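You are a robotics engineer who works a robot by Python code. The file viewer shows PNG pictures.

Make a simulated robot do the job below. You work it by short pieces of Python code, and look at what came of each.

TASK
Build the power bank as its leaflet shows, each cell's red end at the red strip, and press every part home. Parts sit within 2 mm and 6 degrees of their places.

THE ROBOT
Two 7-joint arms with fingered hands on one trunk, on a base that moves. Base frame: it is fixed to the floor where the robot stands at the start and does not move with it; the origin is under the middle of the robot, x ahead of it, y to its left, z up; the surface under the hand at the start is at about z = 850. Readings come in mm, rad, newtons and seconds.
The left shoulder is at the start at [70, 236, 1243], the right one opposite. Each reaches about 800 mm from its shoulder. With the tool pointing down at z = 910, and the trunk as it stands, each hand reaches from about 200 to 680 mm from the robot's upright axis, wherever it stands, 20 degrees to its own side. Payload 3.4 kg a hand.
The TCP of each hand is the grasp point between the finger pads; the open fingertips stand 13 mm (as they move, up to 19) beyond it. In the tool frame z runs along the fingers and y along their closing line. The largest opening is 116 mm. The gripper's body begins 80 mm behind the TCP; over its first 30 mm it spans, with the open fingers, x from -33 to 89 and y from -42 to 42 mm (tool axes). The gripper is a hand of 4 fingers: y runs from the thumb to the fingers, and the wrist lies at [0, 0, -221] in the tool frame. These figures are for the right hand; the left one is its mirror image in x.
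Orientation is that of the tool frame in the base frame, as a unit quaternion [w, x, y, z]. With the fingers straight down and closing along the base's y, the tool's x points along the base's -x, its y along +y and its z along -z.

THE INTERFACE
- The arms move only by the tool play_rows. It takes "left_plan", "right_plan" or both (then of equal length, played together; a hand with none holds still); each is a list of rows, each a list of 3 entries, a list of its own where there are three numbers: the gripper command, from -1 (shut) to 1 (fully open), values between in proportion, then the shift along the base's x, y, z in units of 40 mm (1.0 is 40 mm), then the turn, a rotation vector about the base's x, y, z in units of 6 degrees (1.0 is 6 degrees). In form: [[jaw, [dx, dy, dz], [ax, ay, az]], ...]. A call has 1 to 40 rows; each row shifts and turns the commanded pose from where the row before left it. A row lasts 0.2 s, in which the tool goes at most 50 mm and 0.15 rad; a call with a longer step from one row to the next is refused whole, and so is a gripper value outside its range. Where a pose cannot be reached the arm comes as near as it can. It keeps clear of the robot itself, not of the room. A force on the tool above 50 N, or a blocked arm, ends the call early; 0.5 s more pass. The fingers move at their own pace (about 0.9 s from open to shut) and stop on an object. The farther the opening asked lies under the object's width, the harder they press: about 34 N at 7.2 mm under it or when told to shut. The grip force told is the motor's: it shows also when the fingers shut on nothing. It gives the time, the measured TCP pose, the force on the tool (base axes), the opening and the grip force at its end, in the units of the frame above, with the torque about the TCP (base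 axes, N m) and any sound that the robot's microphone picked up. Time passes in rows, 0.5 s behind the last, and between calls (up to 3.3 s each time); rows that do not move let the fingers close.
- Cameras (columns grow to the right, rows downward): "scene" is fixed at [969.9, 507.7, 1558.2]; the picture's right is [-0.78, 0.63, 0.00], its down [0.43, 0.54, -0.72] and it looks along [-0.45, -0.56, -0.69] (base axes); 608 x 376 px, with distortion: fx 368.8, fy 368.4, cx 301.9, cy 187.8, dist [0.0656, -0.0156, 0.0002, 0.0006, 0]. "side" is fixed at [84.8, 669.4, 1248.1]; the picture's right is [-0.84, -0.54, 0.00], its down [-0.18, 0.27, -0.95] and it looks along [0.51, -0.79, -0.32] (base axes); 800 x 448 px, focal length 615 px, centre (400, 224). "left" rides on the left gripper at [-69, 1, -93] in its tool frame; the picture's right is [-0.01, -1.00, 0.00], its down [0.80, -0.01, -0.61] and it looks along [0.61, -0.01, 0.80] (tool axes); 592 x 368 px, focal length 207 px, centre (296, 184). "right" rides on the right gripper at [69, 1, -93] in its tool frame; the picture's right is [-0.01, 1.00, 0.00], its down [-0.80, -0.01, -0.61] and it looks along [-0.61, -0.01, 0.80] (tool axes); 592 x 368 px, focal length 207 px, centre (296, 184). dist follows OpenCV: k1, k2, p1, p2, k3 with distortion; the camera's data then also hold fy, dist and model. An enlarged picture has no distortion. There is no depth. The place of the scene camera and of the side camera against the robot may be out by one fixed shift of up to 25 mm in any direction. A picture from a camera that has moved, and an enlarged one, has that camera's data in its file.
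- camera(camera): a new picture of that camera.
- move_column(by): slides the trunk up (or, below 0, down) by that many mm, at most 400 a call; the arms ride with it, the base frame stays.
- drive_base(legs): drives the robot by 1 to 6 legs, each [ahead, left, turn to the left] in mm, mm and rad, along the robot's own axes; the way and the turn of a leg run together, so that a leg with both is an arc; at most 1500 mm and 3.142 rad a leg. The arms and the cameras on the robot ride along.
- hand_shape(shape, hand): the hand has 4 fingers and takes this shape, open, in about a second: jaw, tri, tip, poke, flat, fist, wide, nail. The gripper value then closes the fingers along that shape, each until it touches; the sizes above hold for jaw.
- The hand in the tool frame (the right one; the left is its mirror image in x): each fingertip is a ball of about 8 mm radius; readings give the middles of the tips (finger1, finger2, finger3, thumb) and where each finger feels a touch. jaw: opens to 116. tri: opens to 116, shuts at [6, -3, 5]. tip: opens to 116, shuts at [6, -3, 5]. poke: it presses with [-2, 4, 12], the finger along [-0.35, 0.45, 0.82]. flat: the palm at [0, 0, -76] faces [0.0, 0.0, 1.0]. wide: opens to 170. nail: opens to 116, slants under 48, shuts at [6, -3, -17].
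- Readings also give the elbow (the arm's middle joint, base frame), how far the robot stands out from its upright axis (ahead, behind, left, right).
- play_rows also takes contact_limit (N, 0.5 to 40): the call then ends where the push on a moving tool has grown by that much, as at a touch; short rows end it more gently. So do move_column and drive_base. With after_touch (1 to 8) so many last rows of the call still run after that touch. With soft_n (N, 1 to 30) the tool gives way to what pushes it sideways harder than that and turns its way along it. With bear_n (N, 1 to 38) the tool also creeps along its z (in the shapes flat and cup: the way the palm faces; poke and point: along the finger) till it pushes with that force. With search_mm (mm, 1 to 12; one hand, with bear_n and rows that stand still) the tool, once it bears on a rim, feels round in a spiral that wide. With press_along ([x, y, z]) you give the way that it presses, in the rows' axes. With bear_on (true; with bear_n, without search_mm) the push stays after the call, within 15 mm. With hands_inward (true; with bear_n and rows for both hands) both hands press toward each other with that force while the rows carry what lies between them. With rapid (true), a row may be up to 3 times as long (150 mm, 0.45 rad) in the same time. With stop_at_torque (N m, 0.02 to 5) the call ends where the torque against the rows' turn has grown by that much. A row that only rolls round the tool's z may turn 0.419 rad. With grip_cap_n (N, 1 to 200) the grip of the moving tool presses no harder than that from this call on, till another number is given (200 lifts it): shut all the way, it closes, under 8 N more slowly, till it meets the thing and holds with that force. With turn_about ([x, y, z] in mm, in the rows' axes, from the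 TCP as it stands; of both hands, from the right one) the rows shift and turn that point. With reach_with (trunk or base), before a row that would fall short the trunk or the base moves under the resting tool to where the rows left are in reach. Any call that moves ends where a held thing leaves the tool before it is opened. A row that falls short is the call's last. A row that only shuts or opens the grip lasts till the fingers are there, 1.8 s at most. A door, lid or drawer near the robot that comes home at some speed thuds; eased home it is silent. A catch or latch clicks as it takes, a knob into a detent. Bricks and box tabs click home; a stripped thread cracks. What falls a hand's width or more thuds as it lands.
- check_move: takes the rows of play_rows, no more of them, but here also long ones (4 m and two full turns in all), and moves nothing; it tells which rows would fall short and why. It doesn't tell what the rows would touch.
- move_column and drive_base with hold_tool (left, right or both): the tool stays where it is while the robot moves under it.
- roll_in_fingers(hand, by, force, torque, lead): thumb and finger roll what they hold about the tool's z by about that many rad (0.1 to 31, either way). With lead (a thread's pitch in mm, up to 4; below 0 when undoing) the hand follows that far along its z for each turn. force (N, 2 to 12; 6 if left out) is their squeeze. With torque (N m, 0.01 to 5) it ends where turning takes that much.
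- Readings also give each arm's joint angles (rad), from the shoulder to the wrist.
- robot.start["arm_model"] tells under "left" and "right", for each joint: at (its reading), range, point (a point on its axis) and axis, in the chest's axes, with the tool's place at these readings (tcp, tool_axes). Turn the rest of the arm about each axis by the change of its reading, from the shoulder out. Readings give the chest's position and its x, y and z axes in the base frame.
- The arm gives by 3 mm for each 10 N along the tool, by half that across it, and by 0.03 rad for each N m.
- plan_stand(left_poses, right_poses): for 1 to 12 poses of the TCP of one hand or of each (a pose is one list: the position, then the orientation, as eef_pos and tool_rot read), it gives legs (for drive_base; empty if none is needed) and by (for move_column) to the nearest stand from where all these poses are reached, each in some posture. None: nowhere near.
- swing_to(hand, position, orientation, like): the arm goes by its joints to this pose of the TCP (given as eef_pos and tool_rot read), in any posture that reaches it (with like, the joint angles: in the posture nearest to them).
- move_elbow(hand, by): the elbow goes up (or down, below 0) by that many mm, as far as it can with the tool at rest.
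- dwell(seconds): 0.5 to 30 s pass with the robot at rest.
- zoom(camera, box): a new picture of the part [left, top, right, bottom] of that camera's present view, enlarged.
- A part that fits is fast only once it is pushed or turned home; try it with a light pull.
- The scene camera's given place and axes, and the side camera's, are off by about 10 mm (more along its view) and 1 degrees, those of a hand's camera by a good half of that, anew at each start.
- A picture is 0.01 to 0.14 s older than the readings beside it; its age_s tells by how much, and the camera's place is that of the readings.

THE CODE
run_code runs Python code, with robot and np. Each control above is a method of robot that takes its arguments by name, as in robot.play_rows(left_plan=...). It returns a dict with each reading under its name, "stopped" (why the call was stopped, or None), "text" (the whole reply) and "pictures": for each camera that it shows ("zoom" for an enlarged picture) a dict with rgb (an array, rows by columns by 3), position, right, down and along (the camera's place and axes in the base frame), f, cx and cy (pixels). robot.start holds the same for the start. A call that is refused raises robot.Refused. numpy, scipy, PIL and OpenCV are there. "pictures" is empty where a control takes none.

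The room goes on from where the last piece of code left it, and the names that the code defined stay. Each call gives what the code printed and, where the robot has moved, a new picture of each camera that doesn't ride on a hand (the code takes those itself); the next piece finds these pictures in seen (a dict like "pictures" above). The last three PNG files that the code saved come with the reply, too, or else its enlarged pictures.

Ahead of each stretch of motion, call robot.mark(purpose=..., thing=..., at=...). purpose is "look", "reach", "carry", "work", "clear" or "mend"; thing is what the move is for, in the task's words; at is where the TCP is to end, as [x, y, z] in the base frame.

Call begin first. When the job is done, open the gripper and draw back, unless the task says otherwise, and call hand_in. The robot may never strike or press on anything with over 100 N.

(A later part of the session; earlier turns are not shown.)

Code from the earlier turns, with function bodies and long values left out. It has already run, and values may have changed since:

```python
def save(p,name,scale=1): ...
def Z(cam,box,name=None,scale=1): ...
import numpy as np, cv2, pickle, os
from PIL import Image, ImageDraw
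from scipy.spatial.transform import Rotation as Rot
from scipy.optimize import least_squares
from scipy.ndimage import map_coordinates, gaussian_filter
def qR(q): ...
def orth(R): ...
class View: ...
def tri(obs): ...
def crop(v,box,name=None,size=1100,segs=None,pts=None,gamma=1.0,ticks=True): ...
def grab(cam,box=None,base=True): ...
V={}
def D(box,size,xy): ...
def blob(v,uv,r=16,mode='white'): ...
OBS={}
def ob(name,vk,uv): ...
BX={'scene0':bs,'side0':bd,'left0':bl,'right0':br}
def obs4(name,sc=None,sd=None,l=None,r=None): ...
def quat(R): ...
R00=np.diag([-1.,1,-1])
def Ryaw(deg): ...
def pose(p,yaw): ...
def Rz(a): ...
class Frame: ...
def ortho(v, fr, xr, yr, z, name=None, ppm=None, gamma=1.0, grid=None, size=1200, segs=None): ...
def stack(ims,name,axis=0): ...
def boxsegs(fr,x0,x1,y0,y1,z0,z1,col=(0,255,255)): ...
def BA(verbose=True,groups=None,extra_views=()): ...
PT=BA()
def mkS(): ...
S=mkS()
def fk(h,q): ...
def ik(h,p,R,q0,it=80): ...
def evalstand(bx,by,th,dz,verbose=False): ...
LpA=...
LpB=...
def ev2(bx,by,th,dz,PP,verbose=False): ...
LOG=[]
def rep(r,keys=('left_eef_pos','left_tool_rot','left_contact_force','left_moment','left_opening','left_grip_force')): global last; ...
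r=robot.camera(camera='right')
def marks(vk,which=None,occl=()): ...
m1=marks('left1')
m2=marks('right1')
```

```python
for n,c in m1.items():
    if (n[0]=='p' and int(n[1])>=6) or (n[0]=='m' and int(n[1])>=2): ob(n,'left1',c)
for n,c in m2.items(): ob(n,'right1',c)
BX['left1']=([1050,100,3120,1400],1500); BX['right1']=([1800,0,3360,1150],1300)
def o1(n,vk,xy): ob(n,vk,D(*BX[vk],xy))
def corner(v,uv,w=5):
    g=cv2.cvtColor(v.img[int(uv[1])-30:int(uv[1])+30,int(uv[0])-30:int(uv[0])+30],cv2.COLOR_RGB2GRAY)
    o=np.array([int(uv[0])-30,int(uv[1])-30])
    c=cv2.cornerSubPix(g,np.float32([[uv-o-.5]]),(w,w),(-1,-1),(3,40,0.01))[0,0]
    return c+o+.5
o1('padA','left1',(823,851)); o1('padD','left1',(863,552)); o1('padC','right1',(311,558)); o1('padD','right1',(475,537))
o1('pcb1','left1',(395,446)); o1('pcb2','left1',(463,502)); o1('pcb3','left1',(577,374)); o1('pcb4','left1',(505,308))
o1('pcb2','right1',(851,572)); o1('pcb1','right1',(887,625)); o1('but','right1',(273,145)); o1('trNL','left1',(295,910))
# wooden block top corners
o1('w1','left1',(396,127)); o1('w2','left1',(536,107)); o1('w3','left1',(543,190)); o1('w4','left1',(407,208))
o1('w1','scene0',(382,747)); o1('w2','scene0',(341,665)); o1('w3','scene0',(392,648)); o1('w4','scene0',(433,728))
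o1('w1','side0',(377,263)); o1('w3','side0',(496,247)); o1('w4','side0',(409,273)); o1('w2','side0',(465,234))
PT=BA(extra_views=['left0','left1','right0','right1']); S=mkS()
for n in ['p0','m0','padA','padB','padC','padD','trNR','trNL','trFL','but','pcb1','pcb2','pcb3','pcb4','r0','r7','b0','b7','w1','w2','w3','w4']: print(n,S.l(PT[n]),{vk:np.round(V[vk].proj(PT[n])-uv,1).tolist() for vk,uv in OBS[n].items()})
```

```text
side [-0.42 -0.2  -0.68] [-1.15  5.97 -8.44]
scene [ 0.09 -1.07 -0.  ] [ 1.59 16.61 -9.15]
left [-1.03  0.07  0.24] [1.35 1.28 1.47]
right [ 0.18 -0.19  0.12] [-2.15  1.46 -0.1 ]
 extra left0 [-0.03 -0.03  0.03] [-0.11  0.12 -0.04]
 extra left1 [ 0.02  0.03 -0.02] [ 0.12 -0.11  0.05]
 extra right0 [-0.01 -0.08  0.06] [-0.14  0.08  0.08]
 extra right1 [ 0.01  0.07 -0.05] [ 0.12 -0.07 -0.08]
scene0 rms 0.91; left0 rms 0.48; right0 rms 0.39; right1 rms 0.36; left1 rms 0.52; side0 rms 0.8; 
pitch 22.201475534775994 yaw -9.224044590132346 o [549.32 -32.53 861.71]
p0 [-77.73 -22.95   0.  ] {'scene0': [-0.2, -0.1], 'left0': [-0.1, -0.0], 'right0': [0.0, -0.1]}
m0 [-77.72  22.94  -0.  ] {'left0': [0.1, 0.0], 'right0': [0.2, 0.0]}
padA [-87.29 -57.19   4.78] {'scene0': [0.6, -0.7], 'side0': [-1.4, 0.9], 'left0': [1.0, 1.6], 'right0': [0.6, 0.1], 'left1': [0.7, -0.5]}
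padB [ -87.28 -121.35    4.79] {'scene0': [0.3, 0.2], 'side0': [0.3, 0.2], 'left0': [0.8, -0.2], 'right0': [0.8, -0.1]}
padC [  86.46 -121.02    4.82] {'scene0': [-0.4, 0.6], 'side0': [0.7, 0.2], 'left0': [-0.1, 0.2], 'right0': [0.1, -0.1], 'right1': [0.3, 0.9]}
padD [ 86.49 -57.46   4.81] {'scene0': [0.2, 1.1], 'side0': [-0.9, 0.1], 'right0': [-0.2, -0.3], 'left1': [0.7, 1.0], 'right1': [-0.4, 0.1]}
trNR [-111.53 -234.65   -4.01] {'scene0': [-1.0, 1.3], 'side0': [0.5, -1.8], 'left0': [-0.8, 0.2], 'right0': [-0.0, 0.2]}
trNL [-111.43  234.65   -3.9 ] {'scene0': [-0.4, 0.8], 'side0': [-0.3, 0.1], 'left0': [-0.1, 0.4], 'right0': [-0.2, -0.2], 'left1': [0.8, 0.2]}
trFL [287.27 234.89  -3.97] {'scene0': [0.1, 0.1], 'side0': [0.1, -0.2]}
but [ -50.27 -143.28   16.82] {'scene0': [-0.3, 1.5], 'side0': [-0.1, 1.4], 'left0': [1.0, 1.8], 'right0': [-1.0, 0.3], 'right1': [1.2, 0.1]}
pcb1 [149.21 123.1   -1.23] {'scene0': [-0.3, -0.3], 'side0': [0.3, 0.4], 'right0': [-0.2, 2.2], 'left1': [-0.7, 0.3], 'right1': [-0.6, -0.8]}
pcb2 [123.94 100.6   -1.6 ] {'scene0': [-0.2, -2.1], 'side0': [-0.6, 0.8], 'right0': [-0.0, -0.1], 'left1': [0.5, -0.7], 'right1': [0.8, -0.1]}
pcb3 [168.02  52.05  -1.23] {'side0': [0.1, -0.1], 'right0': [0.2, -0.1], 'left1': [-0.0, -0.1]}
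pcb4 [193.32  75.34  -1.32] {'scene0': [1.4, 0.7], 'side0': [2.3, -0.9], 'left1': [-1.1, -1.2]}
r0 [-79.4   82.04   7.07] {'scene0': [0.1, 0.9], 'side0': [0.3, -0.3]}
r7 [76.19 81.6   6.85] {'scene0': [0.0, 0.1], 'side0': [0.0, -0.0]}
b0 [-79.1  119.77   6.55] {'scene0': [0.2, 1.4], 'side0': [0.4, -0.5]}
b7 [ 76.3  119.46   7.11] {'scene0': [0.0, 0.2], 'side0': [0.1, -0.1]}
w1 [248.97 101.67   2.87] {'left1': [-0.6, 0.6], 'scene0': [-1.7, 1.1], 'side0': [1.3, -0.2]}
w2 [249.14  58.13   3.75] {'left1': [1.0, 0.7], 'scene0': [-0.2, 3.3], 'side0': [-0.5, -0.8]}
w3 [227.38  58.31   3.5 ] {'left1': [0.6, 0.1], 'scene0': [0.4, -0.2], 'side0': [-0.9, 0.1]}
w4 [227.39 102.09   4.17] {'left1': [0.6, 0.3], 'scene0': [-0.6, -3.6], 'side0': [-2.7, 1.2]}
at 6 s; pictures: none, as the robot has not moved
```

```python
ims=[ortho(V[k],S,(-102,140),(-46,46),11,ppm=5.5,gamma=0.6) for k in ('right0','left1','scene0')]
stack(ims,'a.png')
ims=[ortho(V[k],S,(-102,140),(-46,46),11,ppm=5.5,gamma=0.6) for k in ('left0','side0','right1')]
stack(ims,'b.png');
```

```text
at 6 s; pictures: a.png, b.png
```

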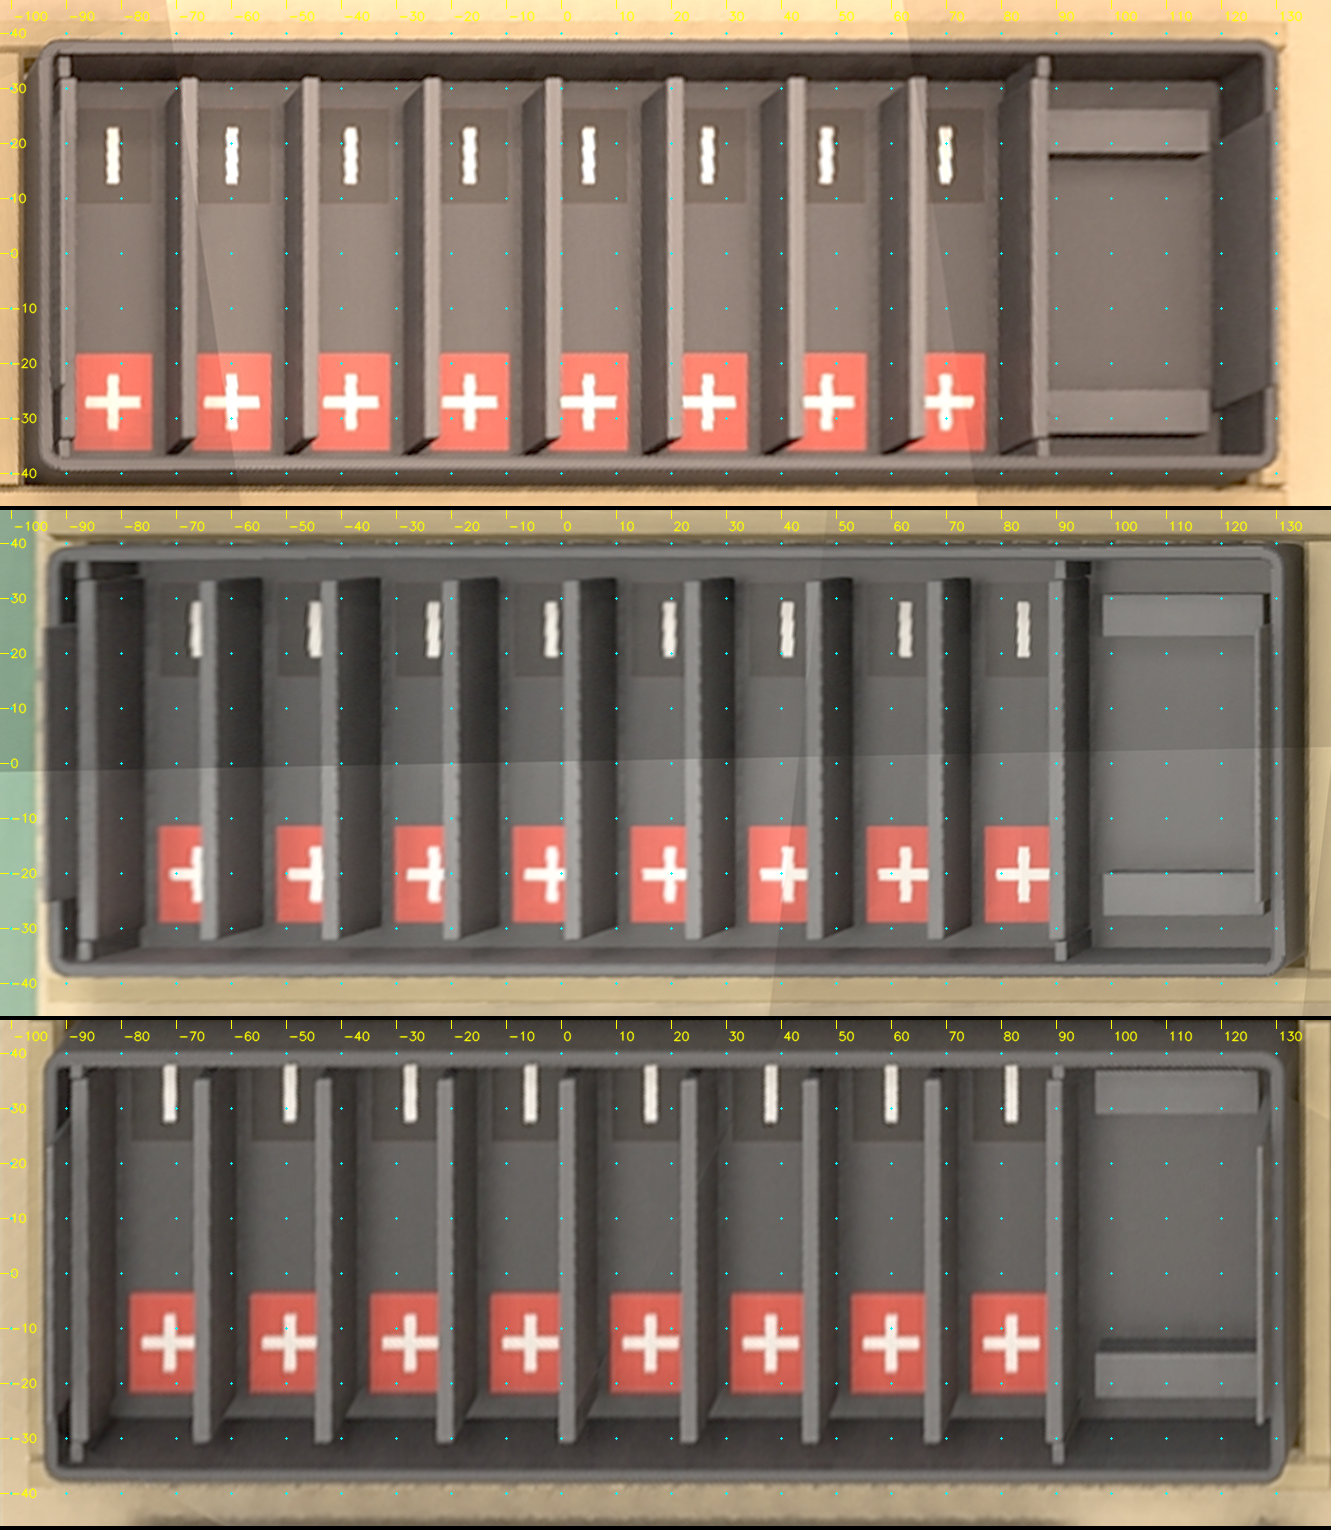

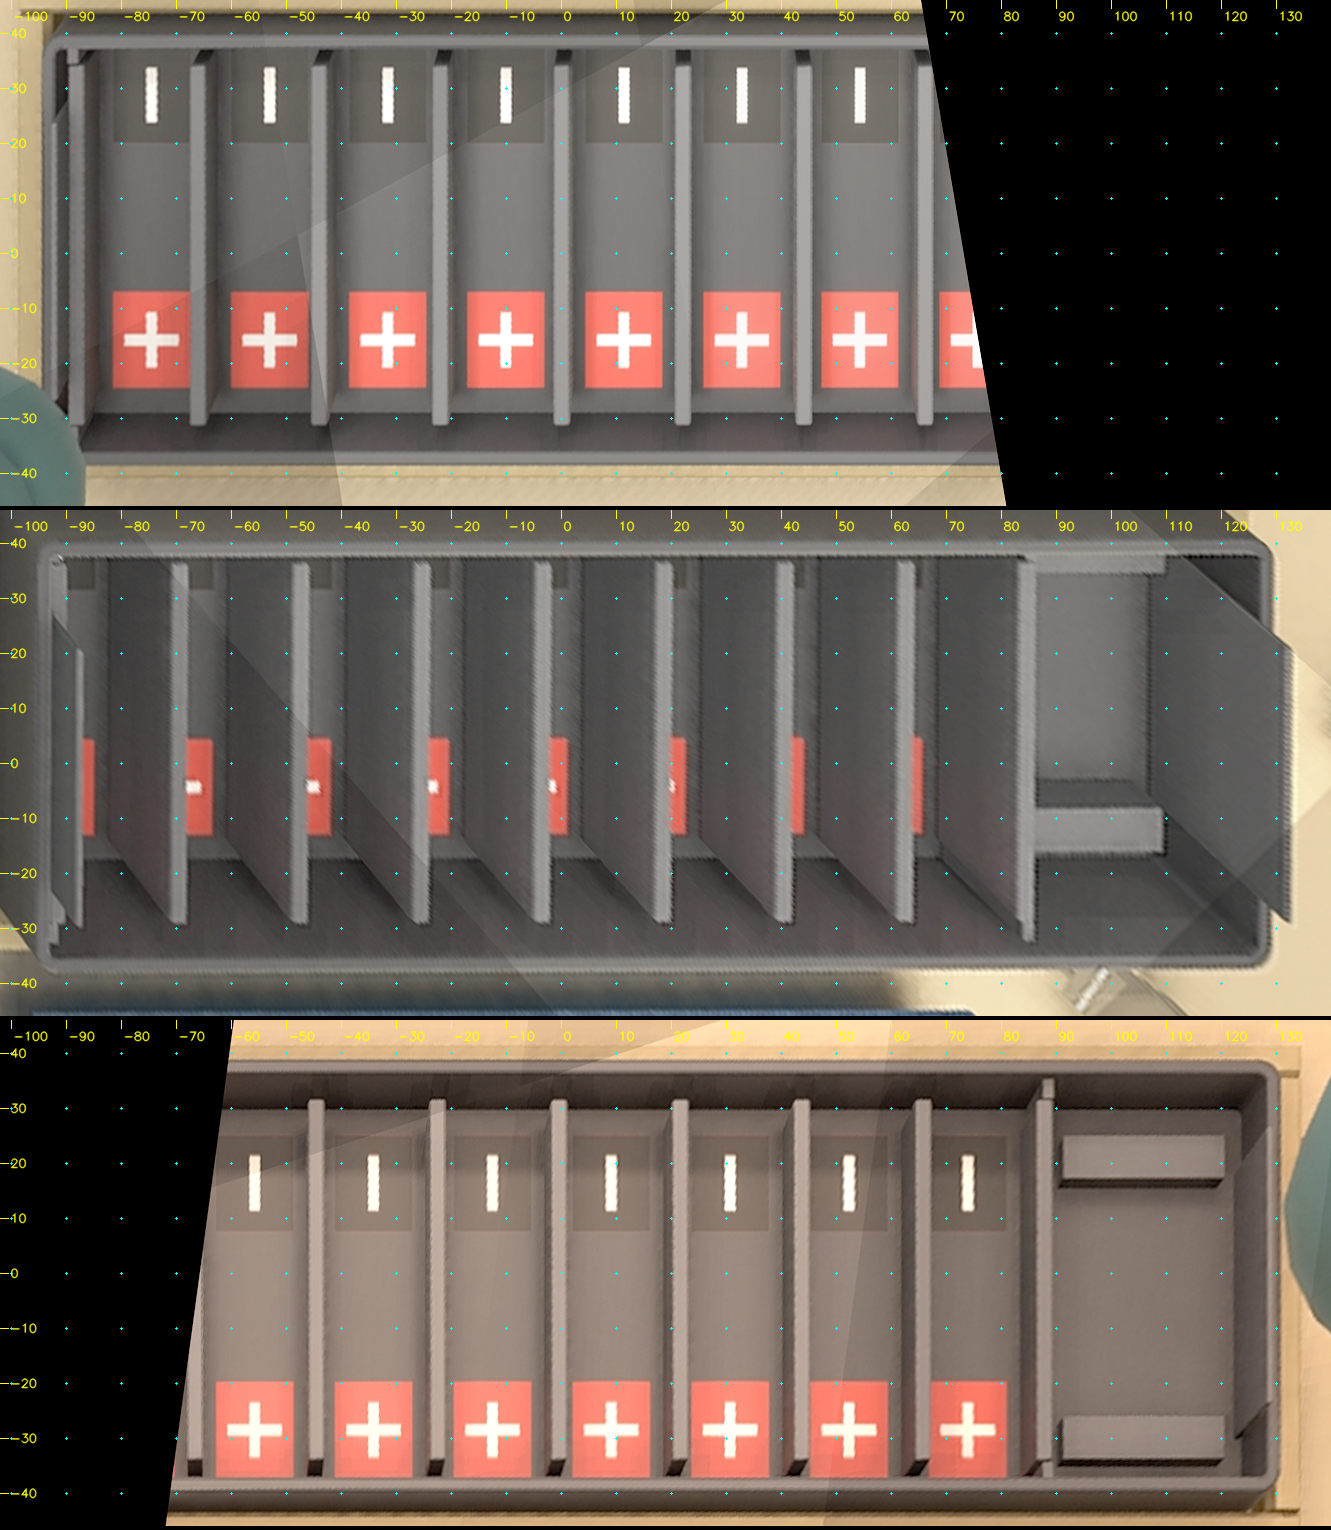

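```python
lib3=r'''
def unit(a): return a/np.linalg.norm(a,axis=-1,keepdims=True)
class Box:
    def __init__(s,fr,h,r=0.4,skip=None,crease=False,step=3.): s.fr=fr; s.h=np.array(h,float); s.r=r; s.skip=skip; s.crease=crease; s.step=step
    def plan(s,c):
        cl=s.fr.l(c); out=[]
        for ax in range(3):
            a,b=[i for i in range(3) if i!=ax]
            for sa in (-1,1):
                for sb in (-1,1):
                    fa=cl[a]*sa>s.h[a]; fb=cl[b]*sb>s.h[b]
                    if fa!=fb or (s.crease and fa and fb):
                        if s.skip and s.skip(ax,a,sa,b,sb): continue
                        n=int(np.clip(2*s.h[ax]/s.step,2,30)); m=max(0.05,min(0.4,(s.r+0.7)/(2*s.h[ax])))
                        out.append((ax,a,sa,b,sb,np.linspace(-1+2*m,1-2*m,n),fa and fb))
        return out
    def pts(s,c,plan):
        cl=s.fr.l(c); P=[];T=[]
        for ax,a,sa,b,sb,t,cr in plan:
            p=np.zeros((len(t),3)); p[:,ax]=t*s.h[ax]; p[:,a]=sa*(s.h[a]-s.r); p[:,b]=sb*(s.h[b]-s.r)
            e=np.eye(3)[ax]; o=np.zeros(3); o[a]=sa; o[b]=sb
            if cr: n=np.tile(unit(o),(len(t),1))
            else:
                n=unit(np.cross(p-cl,e)); n*=np.sign(n@o)[:,None]
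            P.append(p+s.r*n); T.append(np.tile(e,(len(t),1)))
        if not P: return np.zeros((0,3)),np.zeros((0,3))
        return s.fr.w(np.vstack(P)),np.vstack(T)@s.fr.R.T
class Cyl:   # axis = local z
    def __init__(s,fr,R,hl,r=0.8,ends=(-1,1)): s.fr=fr; s.Rr=R; s.hl=hl; s.r=r; s.ends=ends
    def plan(s,c): return None
    def pts(s,c,plan):
        cl=s.fr.l(c); d=np.hypot(cl[0],cl[1]); a0=np.arctan2(cl[1],cl[0]); da=np.arccos(s.Rr/d); P=[];T=[]
        for sg in (-1,1):
            a=a0+sg*da; z=np.linspace(-1,1,14)*(s.hl-s.r-1)
            P.append(np.c_[np.full(14,s.Rr*np.cos(a)),np.full(14,s.Rr*np.sin(a)),z]); T.append(np.tile([0,0,1.],(14,1)))
        for e in s.ends:
            a=a0+np.linspace(-1.2,1.2,11)+(np.pi if cl[2]*e>s.hl else 0)
            rad=np.c_[np.cos(a),np.sin(a),0*a]; t=np.c_[-np.sin(a),np.cos(a),0*a]
            p=rad*(s.Rr-s.r)+[0,0,e*(s.hl-s.r)]
            n=unit(np.cross(p-cl,t)); n*=np.sign((n*(rad+[0,0,e])).sum(1))[:,None]
            P.append(p+s.r*n); T.append(t)
        return s.fr.w(np.vstack(P)),np.vstack(T)@s.fr.R.T
class Segs:
    def __init__(s,segs,step=2.5): s.segs=segs; s.step=step
    def plan(s,c): return [int(np.clip(np.linalg.norm(np.array(b)-a)/s.step,2,30)) for a,b in s.segs]
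    def pts(s,c,plan):
        P=[];T=[]
        for (a,b),n in zip(s.segs,plan):
            a=np.array(a,float);b=np.array(b,float);t=np.linspace(0.12,0.88,n)[:,None]
            P.append(a+t*(b-a)); T.append(np.tile(unit(b-a),(n,1)))
        return np.vstack(P),np.vstack(T)
def findedge(v,uv,tn,W,feat=None):
    n=np.c_[-tn[:,1],tn[:,0]]; d=np.arange(-W-2,W+2.01,0.25); al=np.array([-2,-1,0,1,2.])
    g=uv[:,None,None,:]+d[None,:,None,None]*n[:,None,None,:]+al[None,None,:,None]*tn[:,None,None,:]
    a=v.sample(g.reshape(len(uv),-1,2)).reshape(len(uv),len(d),len(al),3).astype(float).mean(2)
    if feat is not None: a=feat(a)[...,None]
    a=gaussian_filter(a,(0,3,0),order=(0,1,0),mode='nearest')*4
    G=np.linalg.norm(a,axis=2); Gw=G*np.exp(-0.5*(d/(W*0.9))**2); Gw[:,:7]=0; Gw[:,-7:]=0
    i=Gw.argmax(1); ar=np.arange(len(uv))
    for _ in range(3):
        i=np.clip(i+(G[ar,np.minimum(i+1,len(d)-1)]>G[ar,i]).astype(int)-(G[ar,np.maximum(i-1,0)]>G[ar,i]).astype(int),1,len(d)-2)
    return uv+d[i][:,None]*n,n,G[ar,i]
def fit(model,p0,sig,views,W=(8,5,3,2),feat=None,gmin=4,mask=None,verbose=True):
    p0=np.array(p0,float); p=p0.copy(); sig=np.array(sig,float); free=sig>0
    for w in W:
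        data=[]
        for v in views:
            c=v.pose()[0]; prims=model(p,v); plans=[q.plan(c) for q in prims]
            PT_=[q.pts(c,pl) for q,pl in zip(prims,plans)]; P=np.vstack([a for a,b in PT_]); T=np.vstack([b for a,b in PT_])
            uv=v.proj(P); tn=unit(v.proj(P+0.1*T)-uv)
            ok=(uv[:,0]>15)&(uv[:,0]<v.W-15)&(uv[:,1]>15)&(uv[:,1]<v.H-15)&(((P-c)@v.pose()[1][:,2])>0)
            if mask is not None: ok&=mask(v,P,uv)
            if not ok.any(): continue
            m,n,g=findedge(v,uv[ok],tn[ok],w,feat); k=g>gmin; idx=np.where(ok)[0][k]
            if k.any(): data.append((v,c,plans,idx,m[k],n[k]))
        def resid(pp):
            R=[]
            for v,c,plans,idx,m,n in data:
                P=np.vstack([q.pts(c,pl)[0] for q,pl in zip(model(pp,v),plans)])[idx]
                R.append(((v.proj(P)-m)*n).sum(1))
            return R
        def res(x):
            pp=p.copy(); pp[free]=x
            return np.r_[np.concatenate(resid(pp)),(x-p0[free])/sig[free]]
        o=least_squares(res,p[free],loss='cauchy',f_scale=max(0.7,w/3),x_scale=sig[free]); p[free]=o.x
    R=resid(p)
    if verbose: print('fit',np.round(p,2).tolist(),[(d[0].cam,len(r),round(float(np.median(np.abs(r))),2)) for d,r in zip(data,R)])
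    return p
def showfit(prims,v,margin=25,size=500,gamma=1.0):
    c=v.pose()[0]; P=np.vstack([q.pts(c,q.plan(c))[0] for q in prims]); uv=v.proj(P)
    box=[*(uv.min(0)-margin),*(uv.max(0)+margin)]
    a=crop(v,box,None,size,gamma=gamma,ticks=False); k=size/max(box[2]-box[0],(box[3]-box[1])*1.25)
    for q in uv: cv2.circle(a,(int(((q[0]-box[0])*k-.5)*16),int(((q[1]-box[1])*k-.5)*16)),16,(0,255,255),-1,cv2.LINE_AA,4)
    return a
def SF(x,y,z,yaw=0,roll=0,pitch=0):
    return Frame(S.w([x,y,z]),R=S.R@Rot.from_euler('xyz',[roll,pitch,yaw],degrees=True).as_matrix())
'''
open('lib3.py','w').write(lib3); exec(lib3)
VA=[V[k] for k in ('side0','scene0','left0','left1','right0','right1')]
def stripm(p,v): return [Box(SF(p[0],p[1],p[2]-p[6]/2,p[3],p[7]),[p[4]/2,p[5]/2,p[6]/2],0.5)]
nomid=lambda v,P,uv: ~((np.abs(S.l(P)[:,0])<45)&(S.l(P)[:,2]<5))
red=fit(stripm,[-1.6,80.3,16,0,175,3,20,0],[2,2,2,1,2,1,2,2],VA,mask=nomid)
blk=fit(stripm,[-1.6,118,16,0,175,3,20,0],[2,2,2,1,2,1,2,2],VA,mask=nomid)
stack([stack([showfit(stripm(q,v),v,size=500) for v in VA[:2]+VA[3:4]],None,1) for q in (red,blk)],'a.png');
def cellm(p,v): return [Cyl(SF(p[0],p[1],p[2],p[3],roll=90),p[4]/2,p[5]/2,1.0)]
green=lambda a: (a.max(-1)-a.min(-1))*0+ (np.maximum(a[...,1]-a[...,0]+40,a[...,0]-a[...,1]-50))
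cells=[]
for i in range(8):
    vs=[V['side0'],V['scene0'],V['left1']]+([V['left0']] if i<3 else [])+([V['right1']] if i>3 else [])
    cells.append(fit(cellm,[-84.5+44*i,186.5,5.2,0,18.2,65],[2,2,1,1,.5,1],vs,W=(10,6,3,2)))
stack([stack([showfit(cellm(cells[i],v),v,size=400) for v in (V['side0'],V['scene0'],V['left1'])],None,1) for i in (0,7)],'b.png');
```

```text
fit [-1.68, 80.02, 17.39, 0.01, 175.71, 2.64, 19.87, 0.19] [('side', 59, 0.27), ('scene', 59, 0.81), ('left', 43, 0.13), ('left', 59, 0.23), ('right', 59, 0.25), ('right', 39, 0.12)]
fit [-1.61, 117.97, 17.39, -0.01, 175.59, 2.68, 19.75, 0.23] [('side', 59, 0.5), ('scene', 59, 1.03), ('left', 41, 0.06), ('left', 59, 0.22), ('right', 33, 0.49), ('right', 38, 0.21)]
fit [-83.81, 186.56, 7.08, -0.17, 18.36, 63.96] [('side', 50, 0.4), ('scene', 50, 0.28), ('left', 50, 0.37), ('left', 50, 0.25)]
fit [-39.85, 185.45, 7.0, -0.1, 18.3, 63.9] [('side', 50, 0.27), ('scene', 50, 0.26), ('left', 50, 0.4), ('left', 50, 0.25)]
fit [4.06, 185.42, 7.0, -0.1, 18.32, 63.83] [('side', 48, 0.31), ('scene', 50, 0.56), ('left', 50, 0.47), ('left', 50, 0.4)]
fit [48.07, 186.32, 7.02, -0.03, 18.28, 64.46] [('side', 48, 0.5), ('scene', 50, 0.44), ('left', 50, 0.35)]
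fit [91.86, 185.77, 6.71, -0.01, 18.37, 64.53] [('side', 50, 0.6), ('scene', 50, 0.72), ('left', 50, 0.24), ('right', 50, 0.49)]
fit [135.86, 186.32, 6.77, -0.01, 18.35, 64.47] [('side', 50, 0.3), ('scene', 50, 0.76), ('left', 50, 0.24), ('right', 50, 0.56)]
fit [179.86, 186.33, 6.68, -0.04, 18.37, 64.49] [('side', 50, 0.41), ('scene', 50, 0.78), ('left', 50, 0.23), ('right', 50, 0.49)]
fit [223.84, 185.78, 6.54, -0.02, 18.37, 64.47] [('side', 50, 0.4), ('scene', 50, 0.89), ('left', 50, 0.19), ('right', 50, 0.45)]
at 6 s; pictures: a.png, b.png
```

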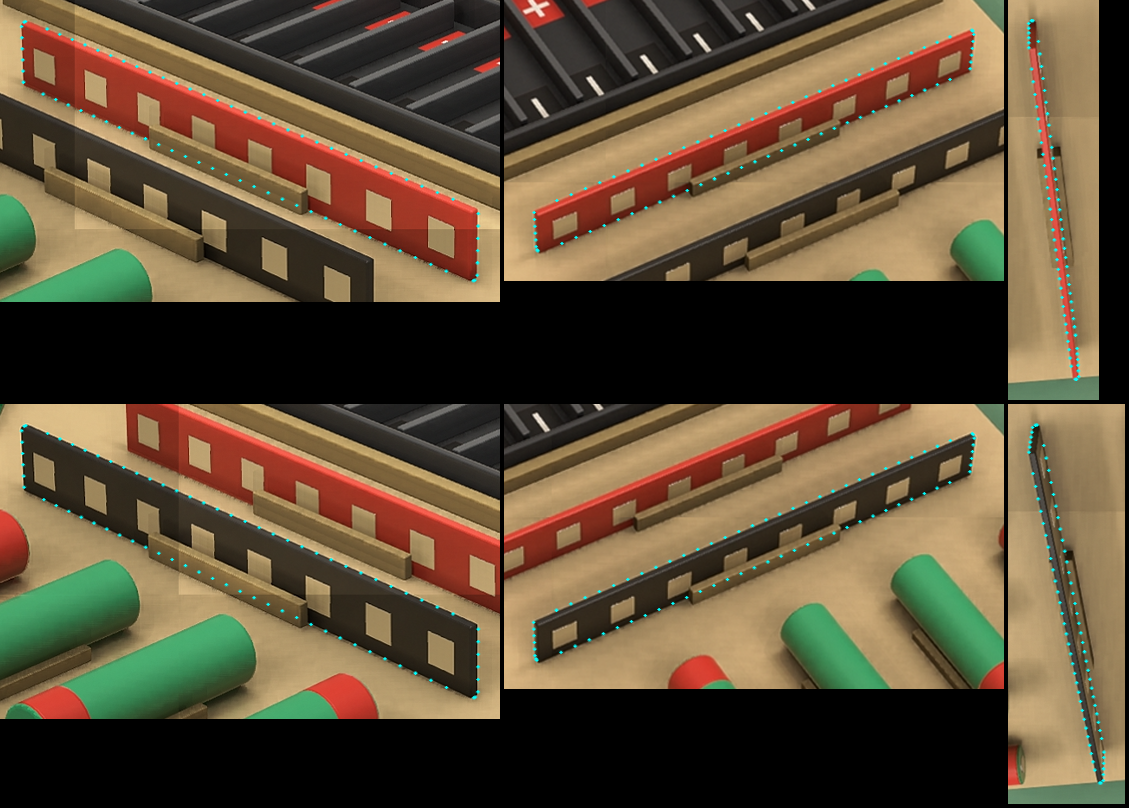

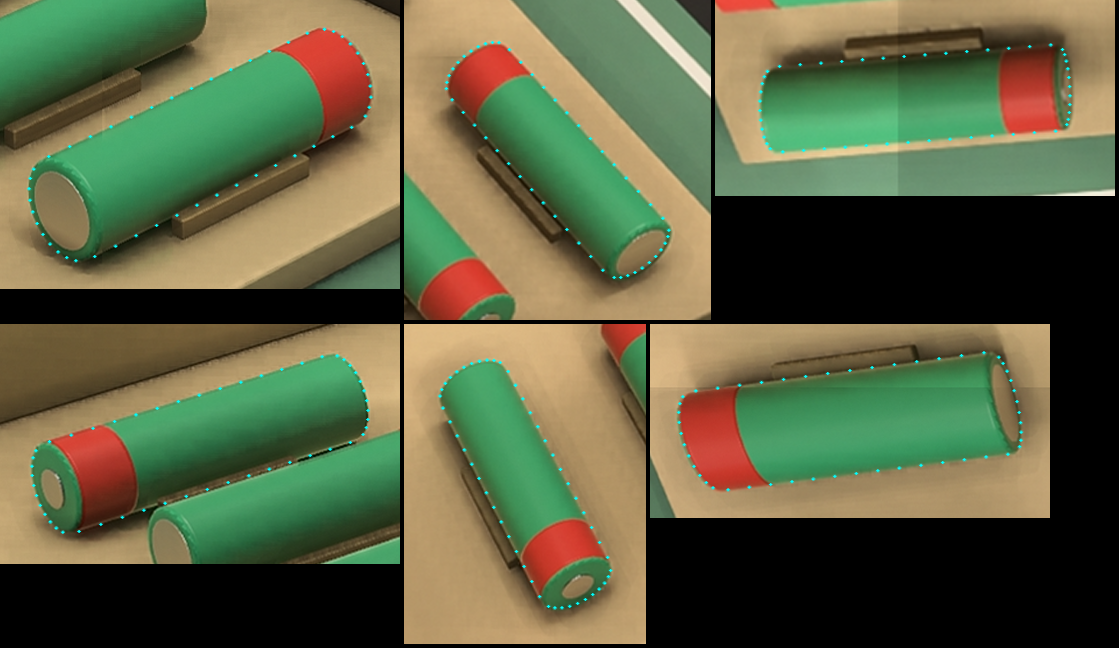

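```python
lib4=r'''
def tcp(r=None):
    r=r or last; return np.array(r['left_eef_pos'],float), qR(r['left_tool_rot'])
def RS(yaw,roll=0,pitch=0): return S.R@Rot.from_euler('xy',[roll,pitch],degrees=True).as_matrix()@Rz(yaw)@R00
def jawv(o): return float(np.clip(o/58.-1,-1,1))
ST={'p':None,'R':None,'open':116.,'yaw':0.}
def resync():
    ST['p'],ST['R']=tcp()
def mkrows(wps,w=2.0,hold=0):
    """wps: dicts p (S frame), yaw, open, v (mm/row), roll, pitch"""
    p=S.l(ST['p']); M=S.R.T@ST['R']@R00.T; e=Rot.from_matrix(M).as_euler('zxy',degrees=True)
    y0=e[0]+360*round((ST['yaw']-e[0])/360)
    K=[np.r_[p,y0,e[1],e[2],ST['open']]]; T=[0.]
    for q in wps:
        k=K[-1].copy()
        if q.get('p') is not None: k[:3]=q['p']
        if q.get('d') is not None: k[:3]+=q['d']
        for j,n in ((3,'yaw'),(4,'roll'),(5,'pitch'),(6,'open')):
            if q.get(n) is not None: k[j]=q[n]
        d=k-K[-1]; T.append(T[-1]+max(np.linalg.norm(d[:3])/q.get('v',35),np.linalg.norm(d[3:6])/8.2,abs(d[6])/25,q.get('n',0),0.01)); K.append(k)
    K=np.array(K); T=np.array(T); n=int(np.ceil(T[-1]+w-1e-6)); T=T*(n-w)/T[-1] if n-w>0 else T
    out=[]
    for i in range(n+1):
        ts=i-np.linspace(0,w,41) if w>0 else np.array([float(i)])
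        out.append([np.interp(ts,T,K[:,j]).mean() for j in range(7)])
    out=np.array(out); out[-1]=K[-1]; rows=[]
    Rs=[RS(o[3],o[4],o[5]) for o in out]; Ps=S.w(out[:,:3])
    for i in range(1,n+1):
        rv=Rot.from_matrix(Rs[i]@Rs[i-1].T).as_rotvec()
        rows.append([jawv(out[i,6]),((Ps[i]-Ps[i-1])/40).tolist(),(np.degrees(rv)/6).tolist()])
    rows+=[[jawv(out[-1,6]),[0,0,0],[0,0,0]] for _ in range(hold)]
    return rows,Ps[-1],Rs[-1],out[-1]
def go(*wps,w=2.0,hold=0,check=False,**kw):
    rows,p,R,k=mkrows(wps,w,hold)
    if check:
        print(len(rows),robot.check_move(left_plan=rows[:40])['text']); return
    for i in range(0,len(rows),40):
        r=robot.play_rows(left_plan=rows[i:i+40],**kw)
        if r['stopped']: break
    ST['open']=k[6]; ST['yaw']=k[3]
    rep(r)
    if r['stopped'] or 'bear_n' in kw or 'soft_n' in kw: resync()
    else:
        ST['p'],ST['R']=p,R; pm,Rm=tcp()
        print('   rows',len(rows),'err',S.R.T@(pm-p),S.R.T@np.degrees(Rot.from_matrix(Rm@R.T).as_rotvec()))
    return r
def mark(purpose,thing,p): robot.mark(purpose=purpose,thing=thing,at=[round(float(a),1) for a in S.w(p)])
'''
open('lib4.py','w').write(lib4); exec(lib4)
resync(); ST['yaw']=-7
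mark('reach','black strip',S.l(tcp()[0]))
r=rep(robot.move_column(by=125,hold_tool='left'))
resync()
go(dict(p=(70,85,115),yaw=0,roll=0,pitch=0,open=22),check=True)
```

```text
t 8.8 S [203.52  67.93 240.79] rpy [-0.02  0.11 -6.76] F [-0.25 -0.34  0.9 ] M [-0.02  0.01 -0.03] open 115.6 grip 0.1 stop: None ['stops so far: 1']
8 every row is in reach
left fingertips at the last pose, as now bent (base frame): [[662.0, 104.0, 973.0], [624.0, 110.0, 973.0], [603.0, -21.0, 973.0], [640.0, -27.0, 973.0]]
at 9 s; pictures: scene, side
```

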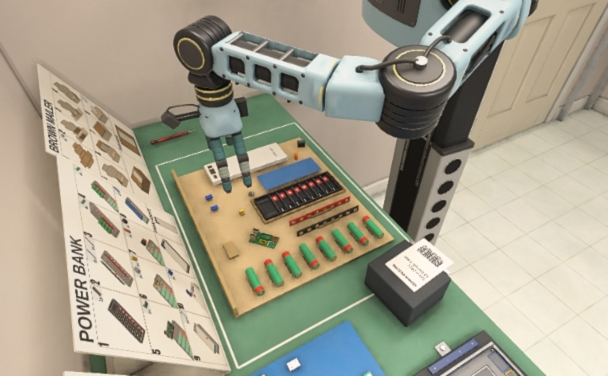

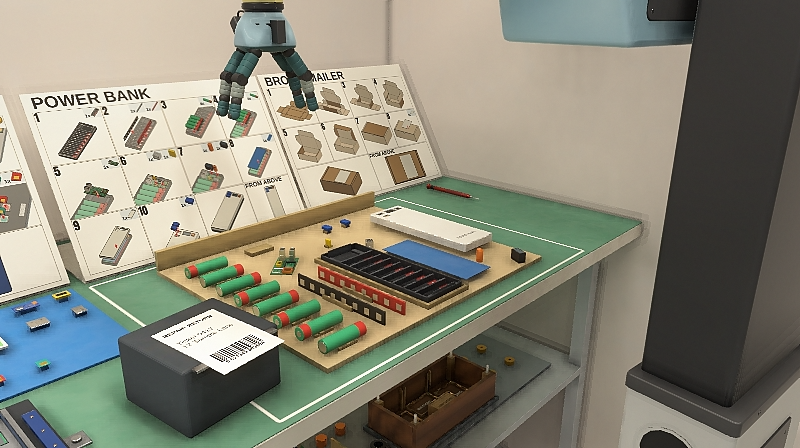

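```python
mark('reach','black strip',(75,100,115))
r=go(dict(p=(75,100,115),yaw=0,roll=0,pitch=0,open=22))
print(r['left_fingertips'],r['left_joint angles'],list(r['pictures']))
def handpose(v):
    # tool pose implied by the camera data
    return v.p0,v.R0
V['left2']=grab('left',[130,0,520,200]); V['left2'].read=r
p,R=tcp(); print('cam in tool',R.T@(V['left2'].p0-p), R.T@V['left2'].R0)
m=marks('left2')
crop(V['left2'],[0,0,3552,2208],'a.png',1500,pts=list(m.values()),segs=boxsegs(SF(blk[0],blk[1],0),-87.8,87.8,-1.35,1.35,-2.4,17.4)+boxsegs(SF(red[0],red[1],0),-87.8,87.8,-1.35,1.35,-2.4,17.4));
```

```text
t 11.7 S [ 75.78 102.2  116.19] rpy [0.11 0.01 0.05] F [-0.49  0.53  0.2 ] M [ 0.02 -0.02 -0.04] open 22.2 grip 0.0 stop: None ["left joints allow a turn about the tool's z of: [2.618, -4.014]", 'stops so far: 1']
   rows 8 err [0.78 2.2  1.19] [0.11 0.01 0.05]
[[-19.0, 18.0, 5.7], [18.8, 18.4, 5.0], [18.4, -19.7, 5.6], [-19.2, -18.8, 5.2]] [0.948, 0.859, -1.393, 1.939, -2.058, 1.436, -0.374] []
cam in tool [-68.87   0.78 -93.21] [[-0.01  0.79  0.61]
 [-1.   -0.01 -0.01]
 [-0.   -0.61  0.79]]
p0 [-1.6  8. ] p1 [  4.3 -57.8] p2 [ 38.1 -52.3] p3 [58.2 21.6] p4 [ 4.2 -0.1] p5 [0.6 2.1] p6 [1. 1.] p7 [ 0.7 -0.1] m0 [15.5 49. ] m1 [-2.5  5.8] m2 [-4.1  4.8] m3 [ 50.9 -37.3] m4 [58.3 16.9] m5 [-0.9  2.6] m6 [-1.5  1.6] m7 [-2.   0.1]
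at 12 s; pictures: scene, side, a.png
```

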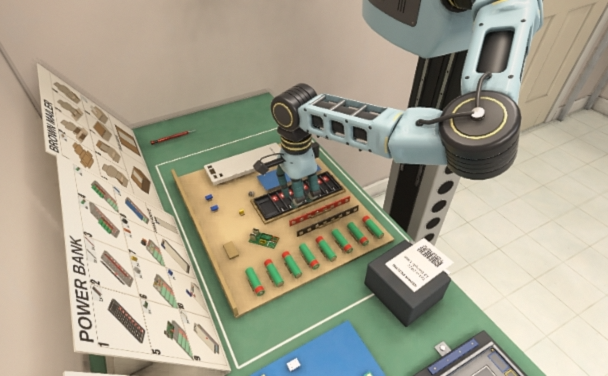

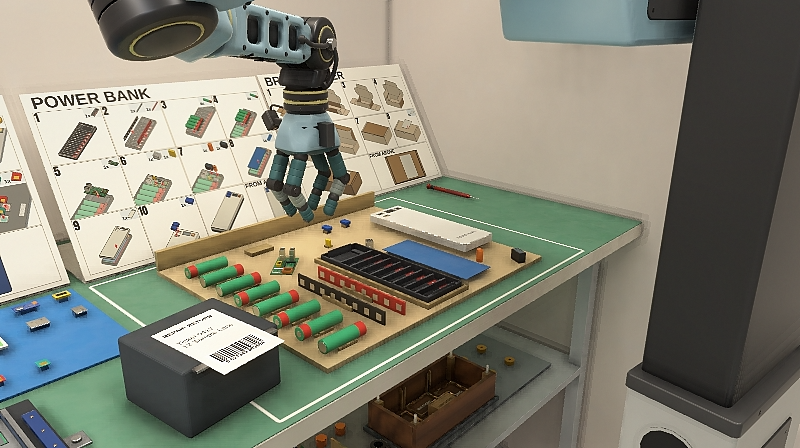

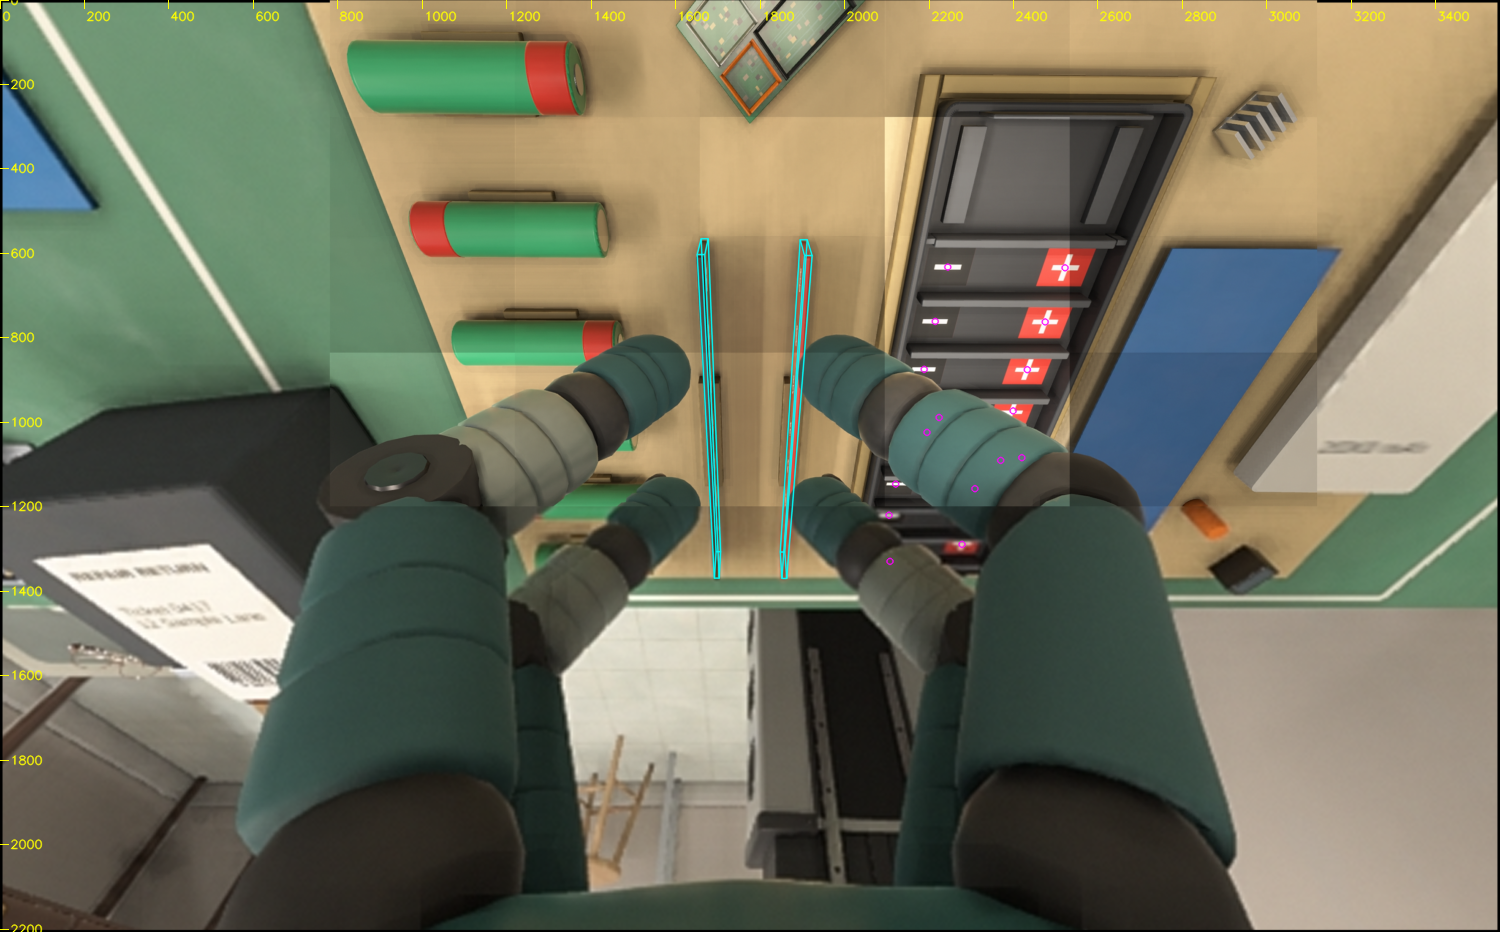

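```python
def gat(cam,P,half=(60,33),base=False):
    """grab tiles around world points P"""
    v0=V[cam+'0'] if cam in('side','scene') else None
    if v0 is None:
        v0=View(cam); pic=robot.camera(camera=cam)['pictures'][cam]; v0.p0=np.array(pic['position'],float); v0.R0=orth(np.array([pic['right'],pic['down'],pic['along']],float).T)
    uv=v0.proj(np.atleast_2d(P))/6
    if cam=='scene':
        xn=(uv-[301.9,187.8])/368.8; r2=(xn**2).sum(1,keepdims=True); uv=xn*(1+0.0656*r2-0.0156*r2**2)*368.8+[301.9,187.8]
    v=grab(cam,[*(uv.min(0)-4),*(uv.max(0)+4)],base=base); v.read=last
    return v
def tips(r=None):
    r=r or last; p,R=tcp(r); return np.array(r['left_fingertips'])@R.T+p
def circ(v,P,rad=8):
    p,R=v.pose(); d=unit(P-p); a=unit(np.cross(d,[0,0,1.])); b=np.cross(d,a); D_=np.linalg.norm(P-p)
    rr=rad*np.sqrt(1-(rad/D_)**2); C=P-d*rad**2/D_
    t=np.linspace(0,2*np.pi,25); Q=C+rr*(np.outer(np.cos(t),a)+np.outer(np.sin(t),b))
    return [(Q[i],Q[i+1]) for i in range(24)]
def around(v,P,name=None,size=700,margin=30,**kw):
    uv=v.proj(np.atleast_2d(P)); return crop(v,[*(uv.min(0)-margin),*(uv.max(0)+margin)],name,size,**kw)
T=tips()
vs=gat('side',np.r_[T,T+[0,0,40],T-[0,0,10]]); vc=gat('scene',np.r_[T,T+[0,0,40],T-[0,0,10]])
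ims=[around(v,T,None,750,m,segs=sum([circ(v,t) for t in T],[]),gamma=0.7) for v,m in ((vs,70),(vc,50),(V['left2'],150))]
stack(ims[:2],'a.png',1); Image.fromarray(ims[2]).save('b.png')
```

```text
at 12 s; pictures: a.png, b.png
```

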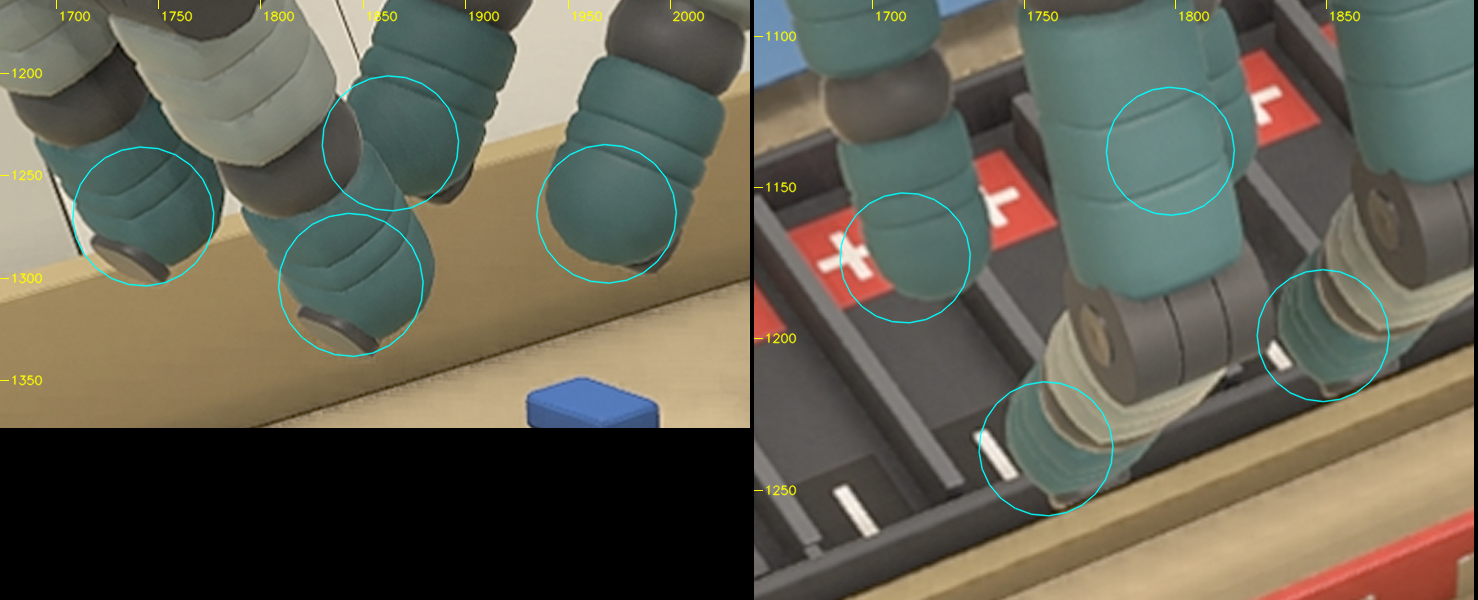

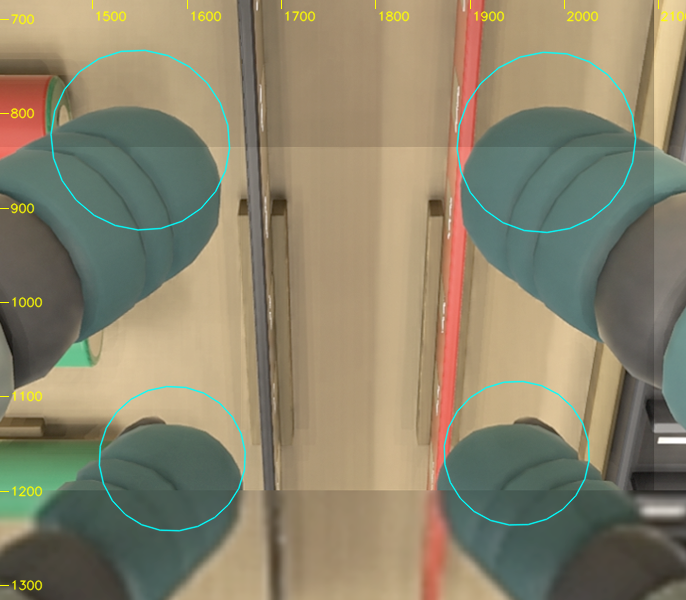

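```python
class Tip:
    def __init__(s,P,axis,R=8,span=(0.05,)): s.P=np.array(P,float); s.ax=unit(np.array(axis,float)); s.Rr=R
    def sil(s,c,t):
        d=unit(s.P-c); a=unit(np.cross(d,[0,0,1.])); b=np.cross(d,a); D_=np.linalg.norm(s.P-c)
        n=np.outer(np.cos(t),a)+np.outer(np.sin(t),b); T=-np.outer(np.sin(t),a)+np.outer(np.cos(t),b)
        n=n*np.sqrt(1-(s.Rr/D_)**2)-d*s.Rr/D_
        return s.P+s.Rr*n,T,n
    def plan(s,c):
        t=np.linspace(0,2*np.pi,48,endpoint=False); P,T,n=s.sil(c,t)
        out=unit(np.array([0,0,-1.])-s.ax*(s.ax@[0,0,-1.]))   # nail side
        return t[((n@s.ax)<0.0)&((n@out)<0.45)]
    def pts(s,c,plan): return s.sil(c,plan)[:2]
def tipprims(r,off=(0,0,0),R_=8,opn=None,which=range(4),dz=0):
    p,R=tcp(r); o=(opn if opn is not None else r['left_opening'])/2+8; out=[]
    for i in which:
        sx,sy=[(-1,1),(1,1),(1,-1),(-1,-1)][i]
        out.append(Tip(p+R@[19*sx,o*sy,5.3]+S.R@np.array(off),R@[0,sy*0.68,-0.73],R_))
    return out
r2=last
def tm(p,v): return tipprims(r2,p[:3],p[3],p[4],which={'scene':[3],'side':[0,1,2,3],'left':[0,1,2,3]}[v.cam])
teal=lambda a:(a[...,1]-a[...,0])*3
pf=fit(tm,[-3,0,2,7.8,22],[3,3,3,.5,1],[vs,vc,V['left2']],W=(16,10,5,3),feat=teal)
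pf2=fit(tm,pf,[3,3,3,.5,1],[vs,vc],W=(10,5,3),feat=teal)
pf3=fit(tm,pf,[3,3,3,.5,1],[V['left2']],W=(10,5,3),feat=teal)
stack([showfit(tm(pf,v),v,size=s_) for v,s_ in ((vs,600),(vc,300),(V['left2'],600))],'a.png',1);
```

```text
fit [-3.32, -0.04, 2.58, 7.48, 20.58] [('side', 50, 1.57), ('scene', 24, 0.66), ('left', 84, 1.97)]
fit [-2.85, 0.31, 2.97, 7.59, 20.24] [('side', 48, 0.49), ('scene', 24, 0.1)]
fit [-4.67, -0.16, 0.87, 7.97, 22.09] [('left', 86, 0.73)]
at 12 s; pictures: a.png
```

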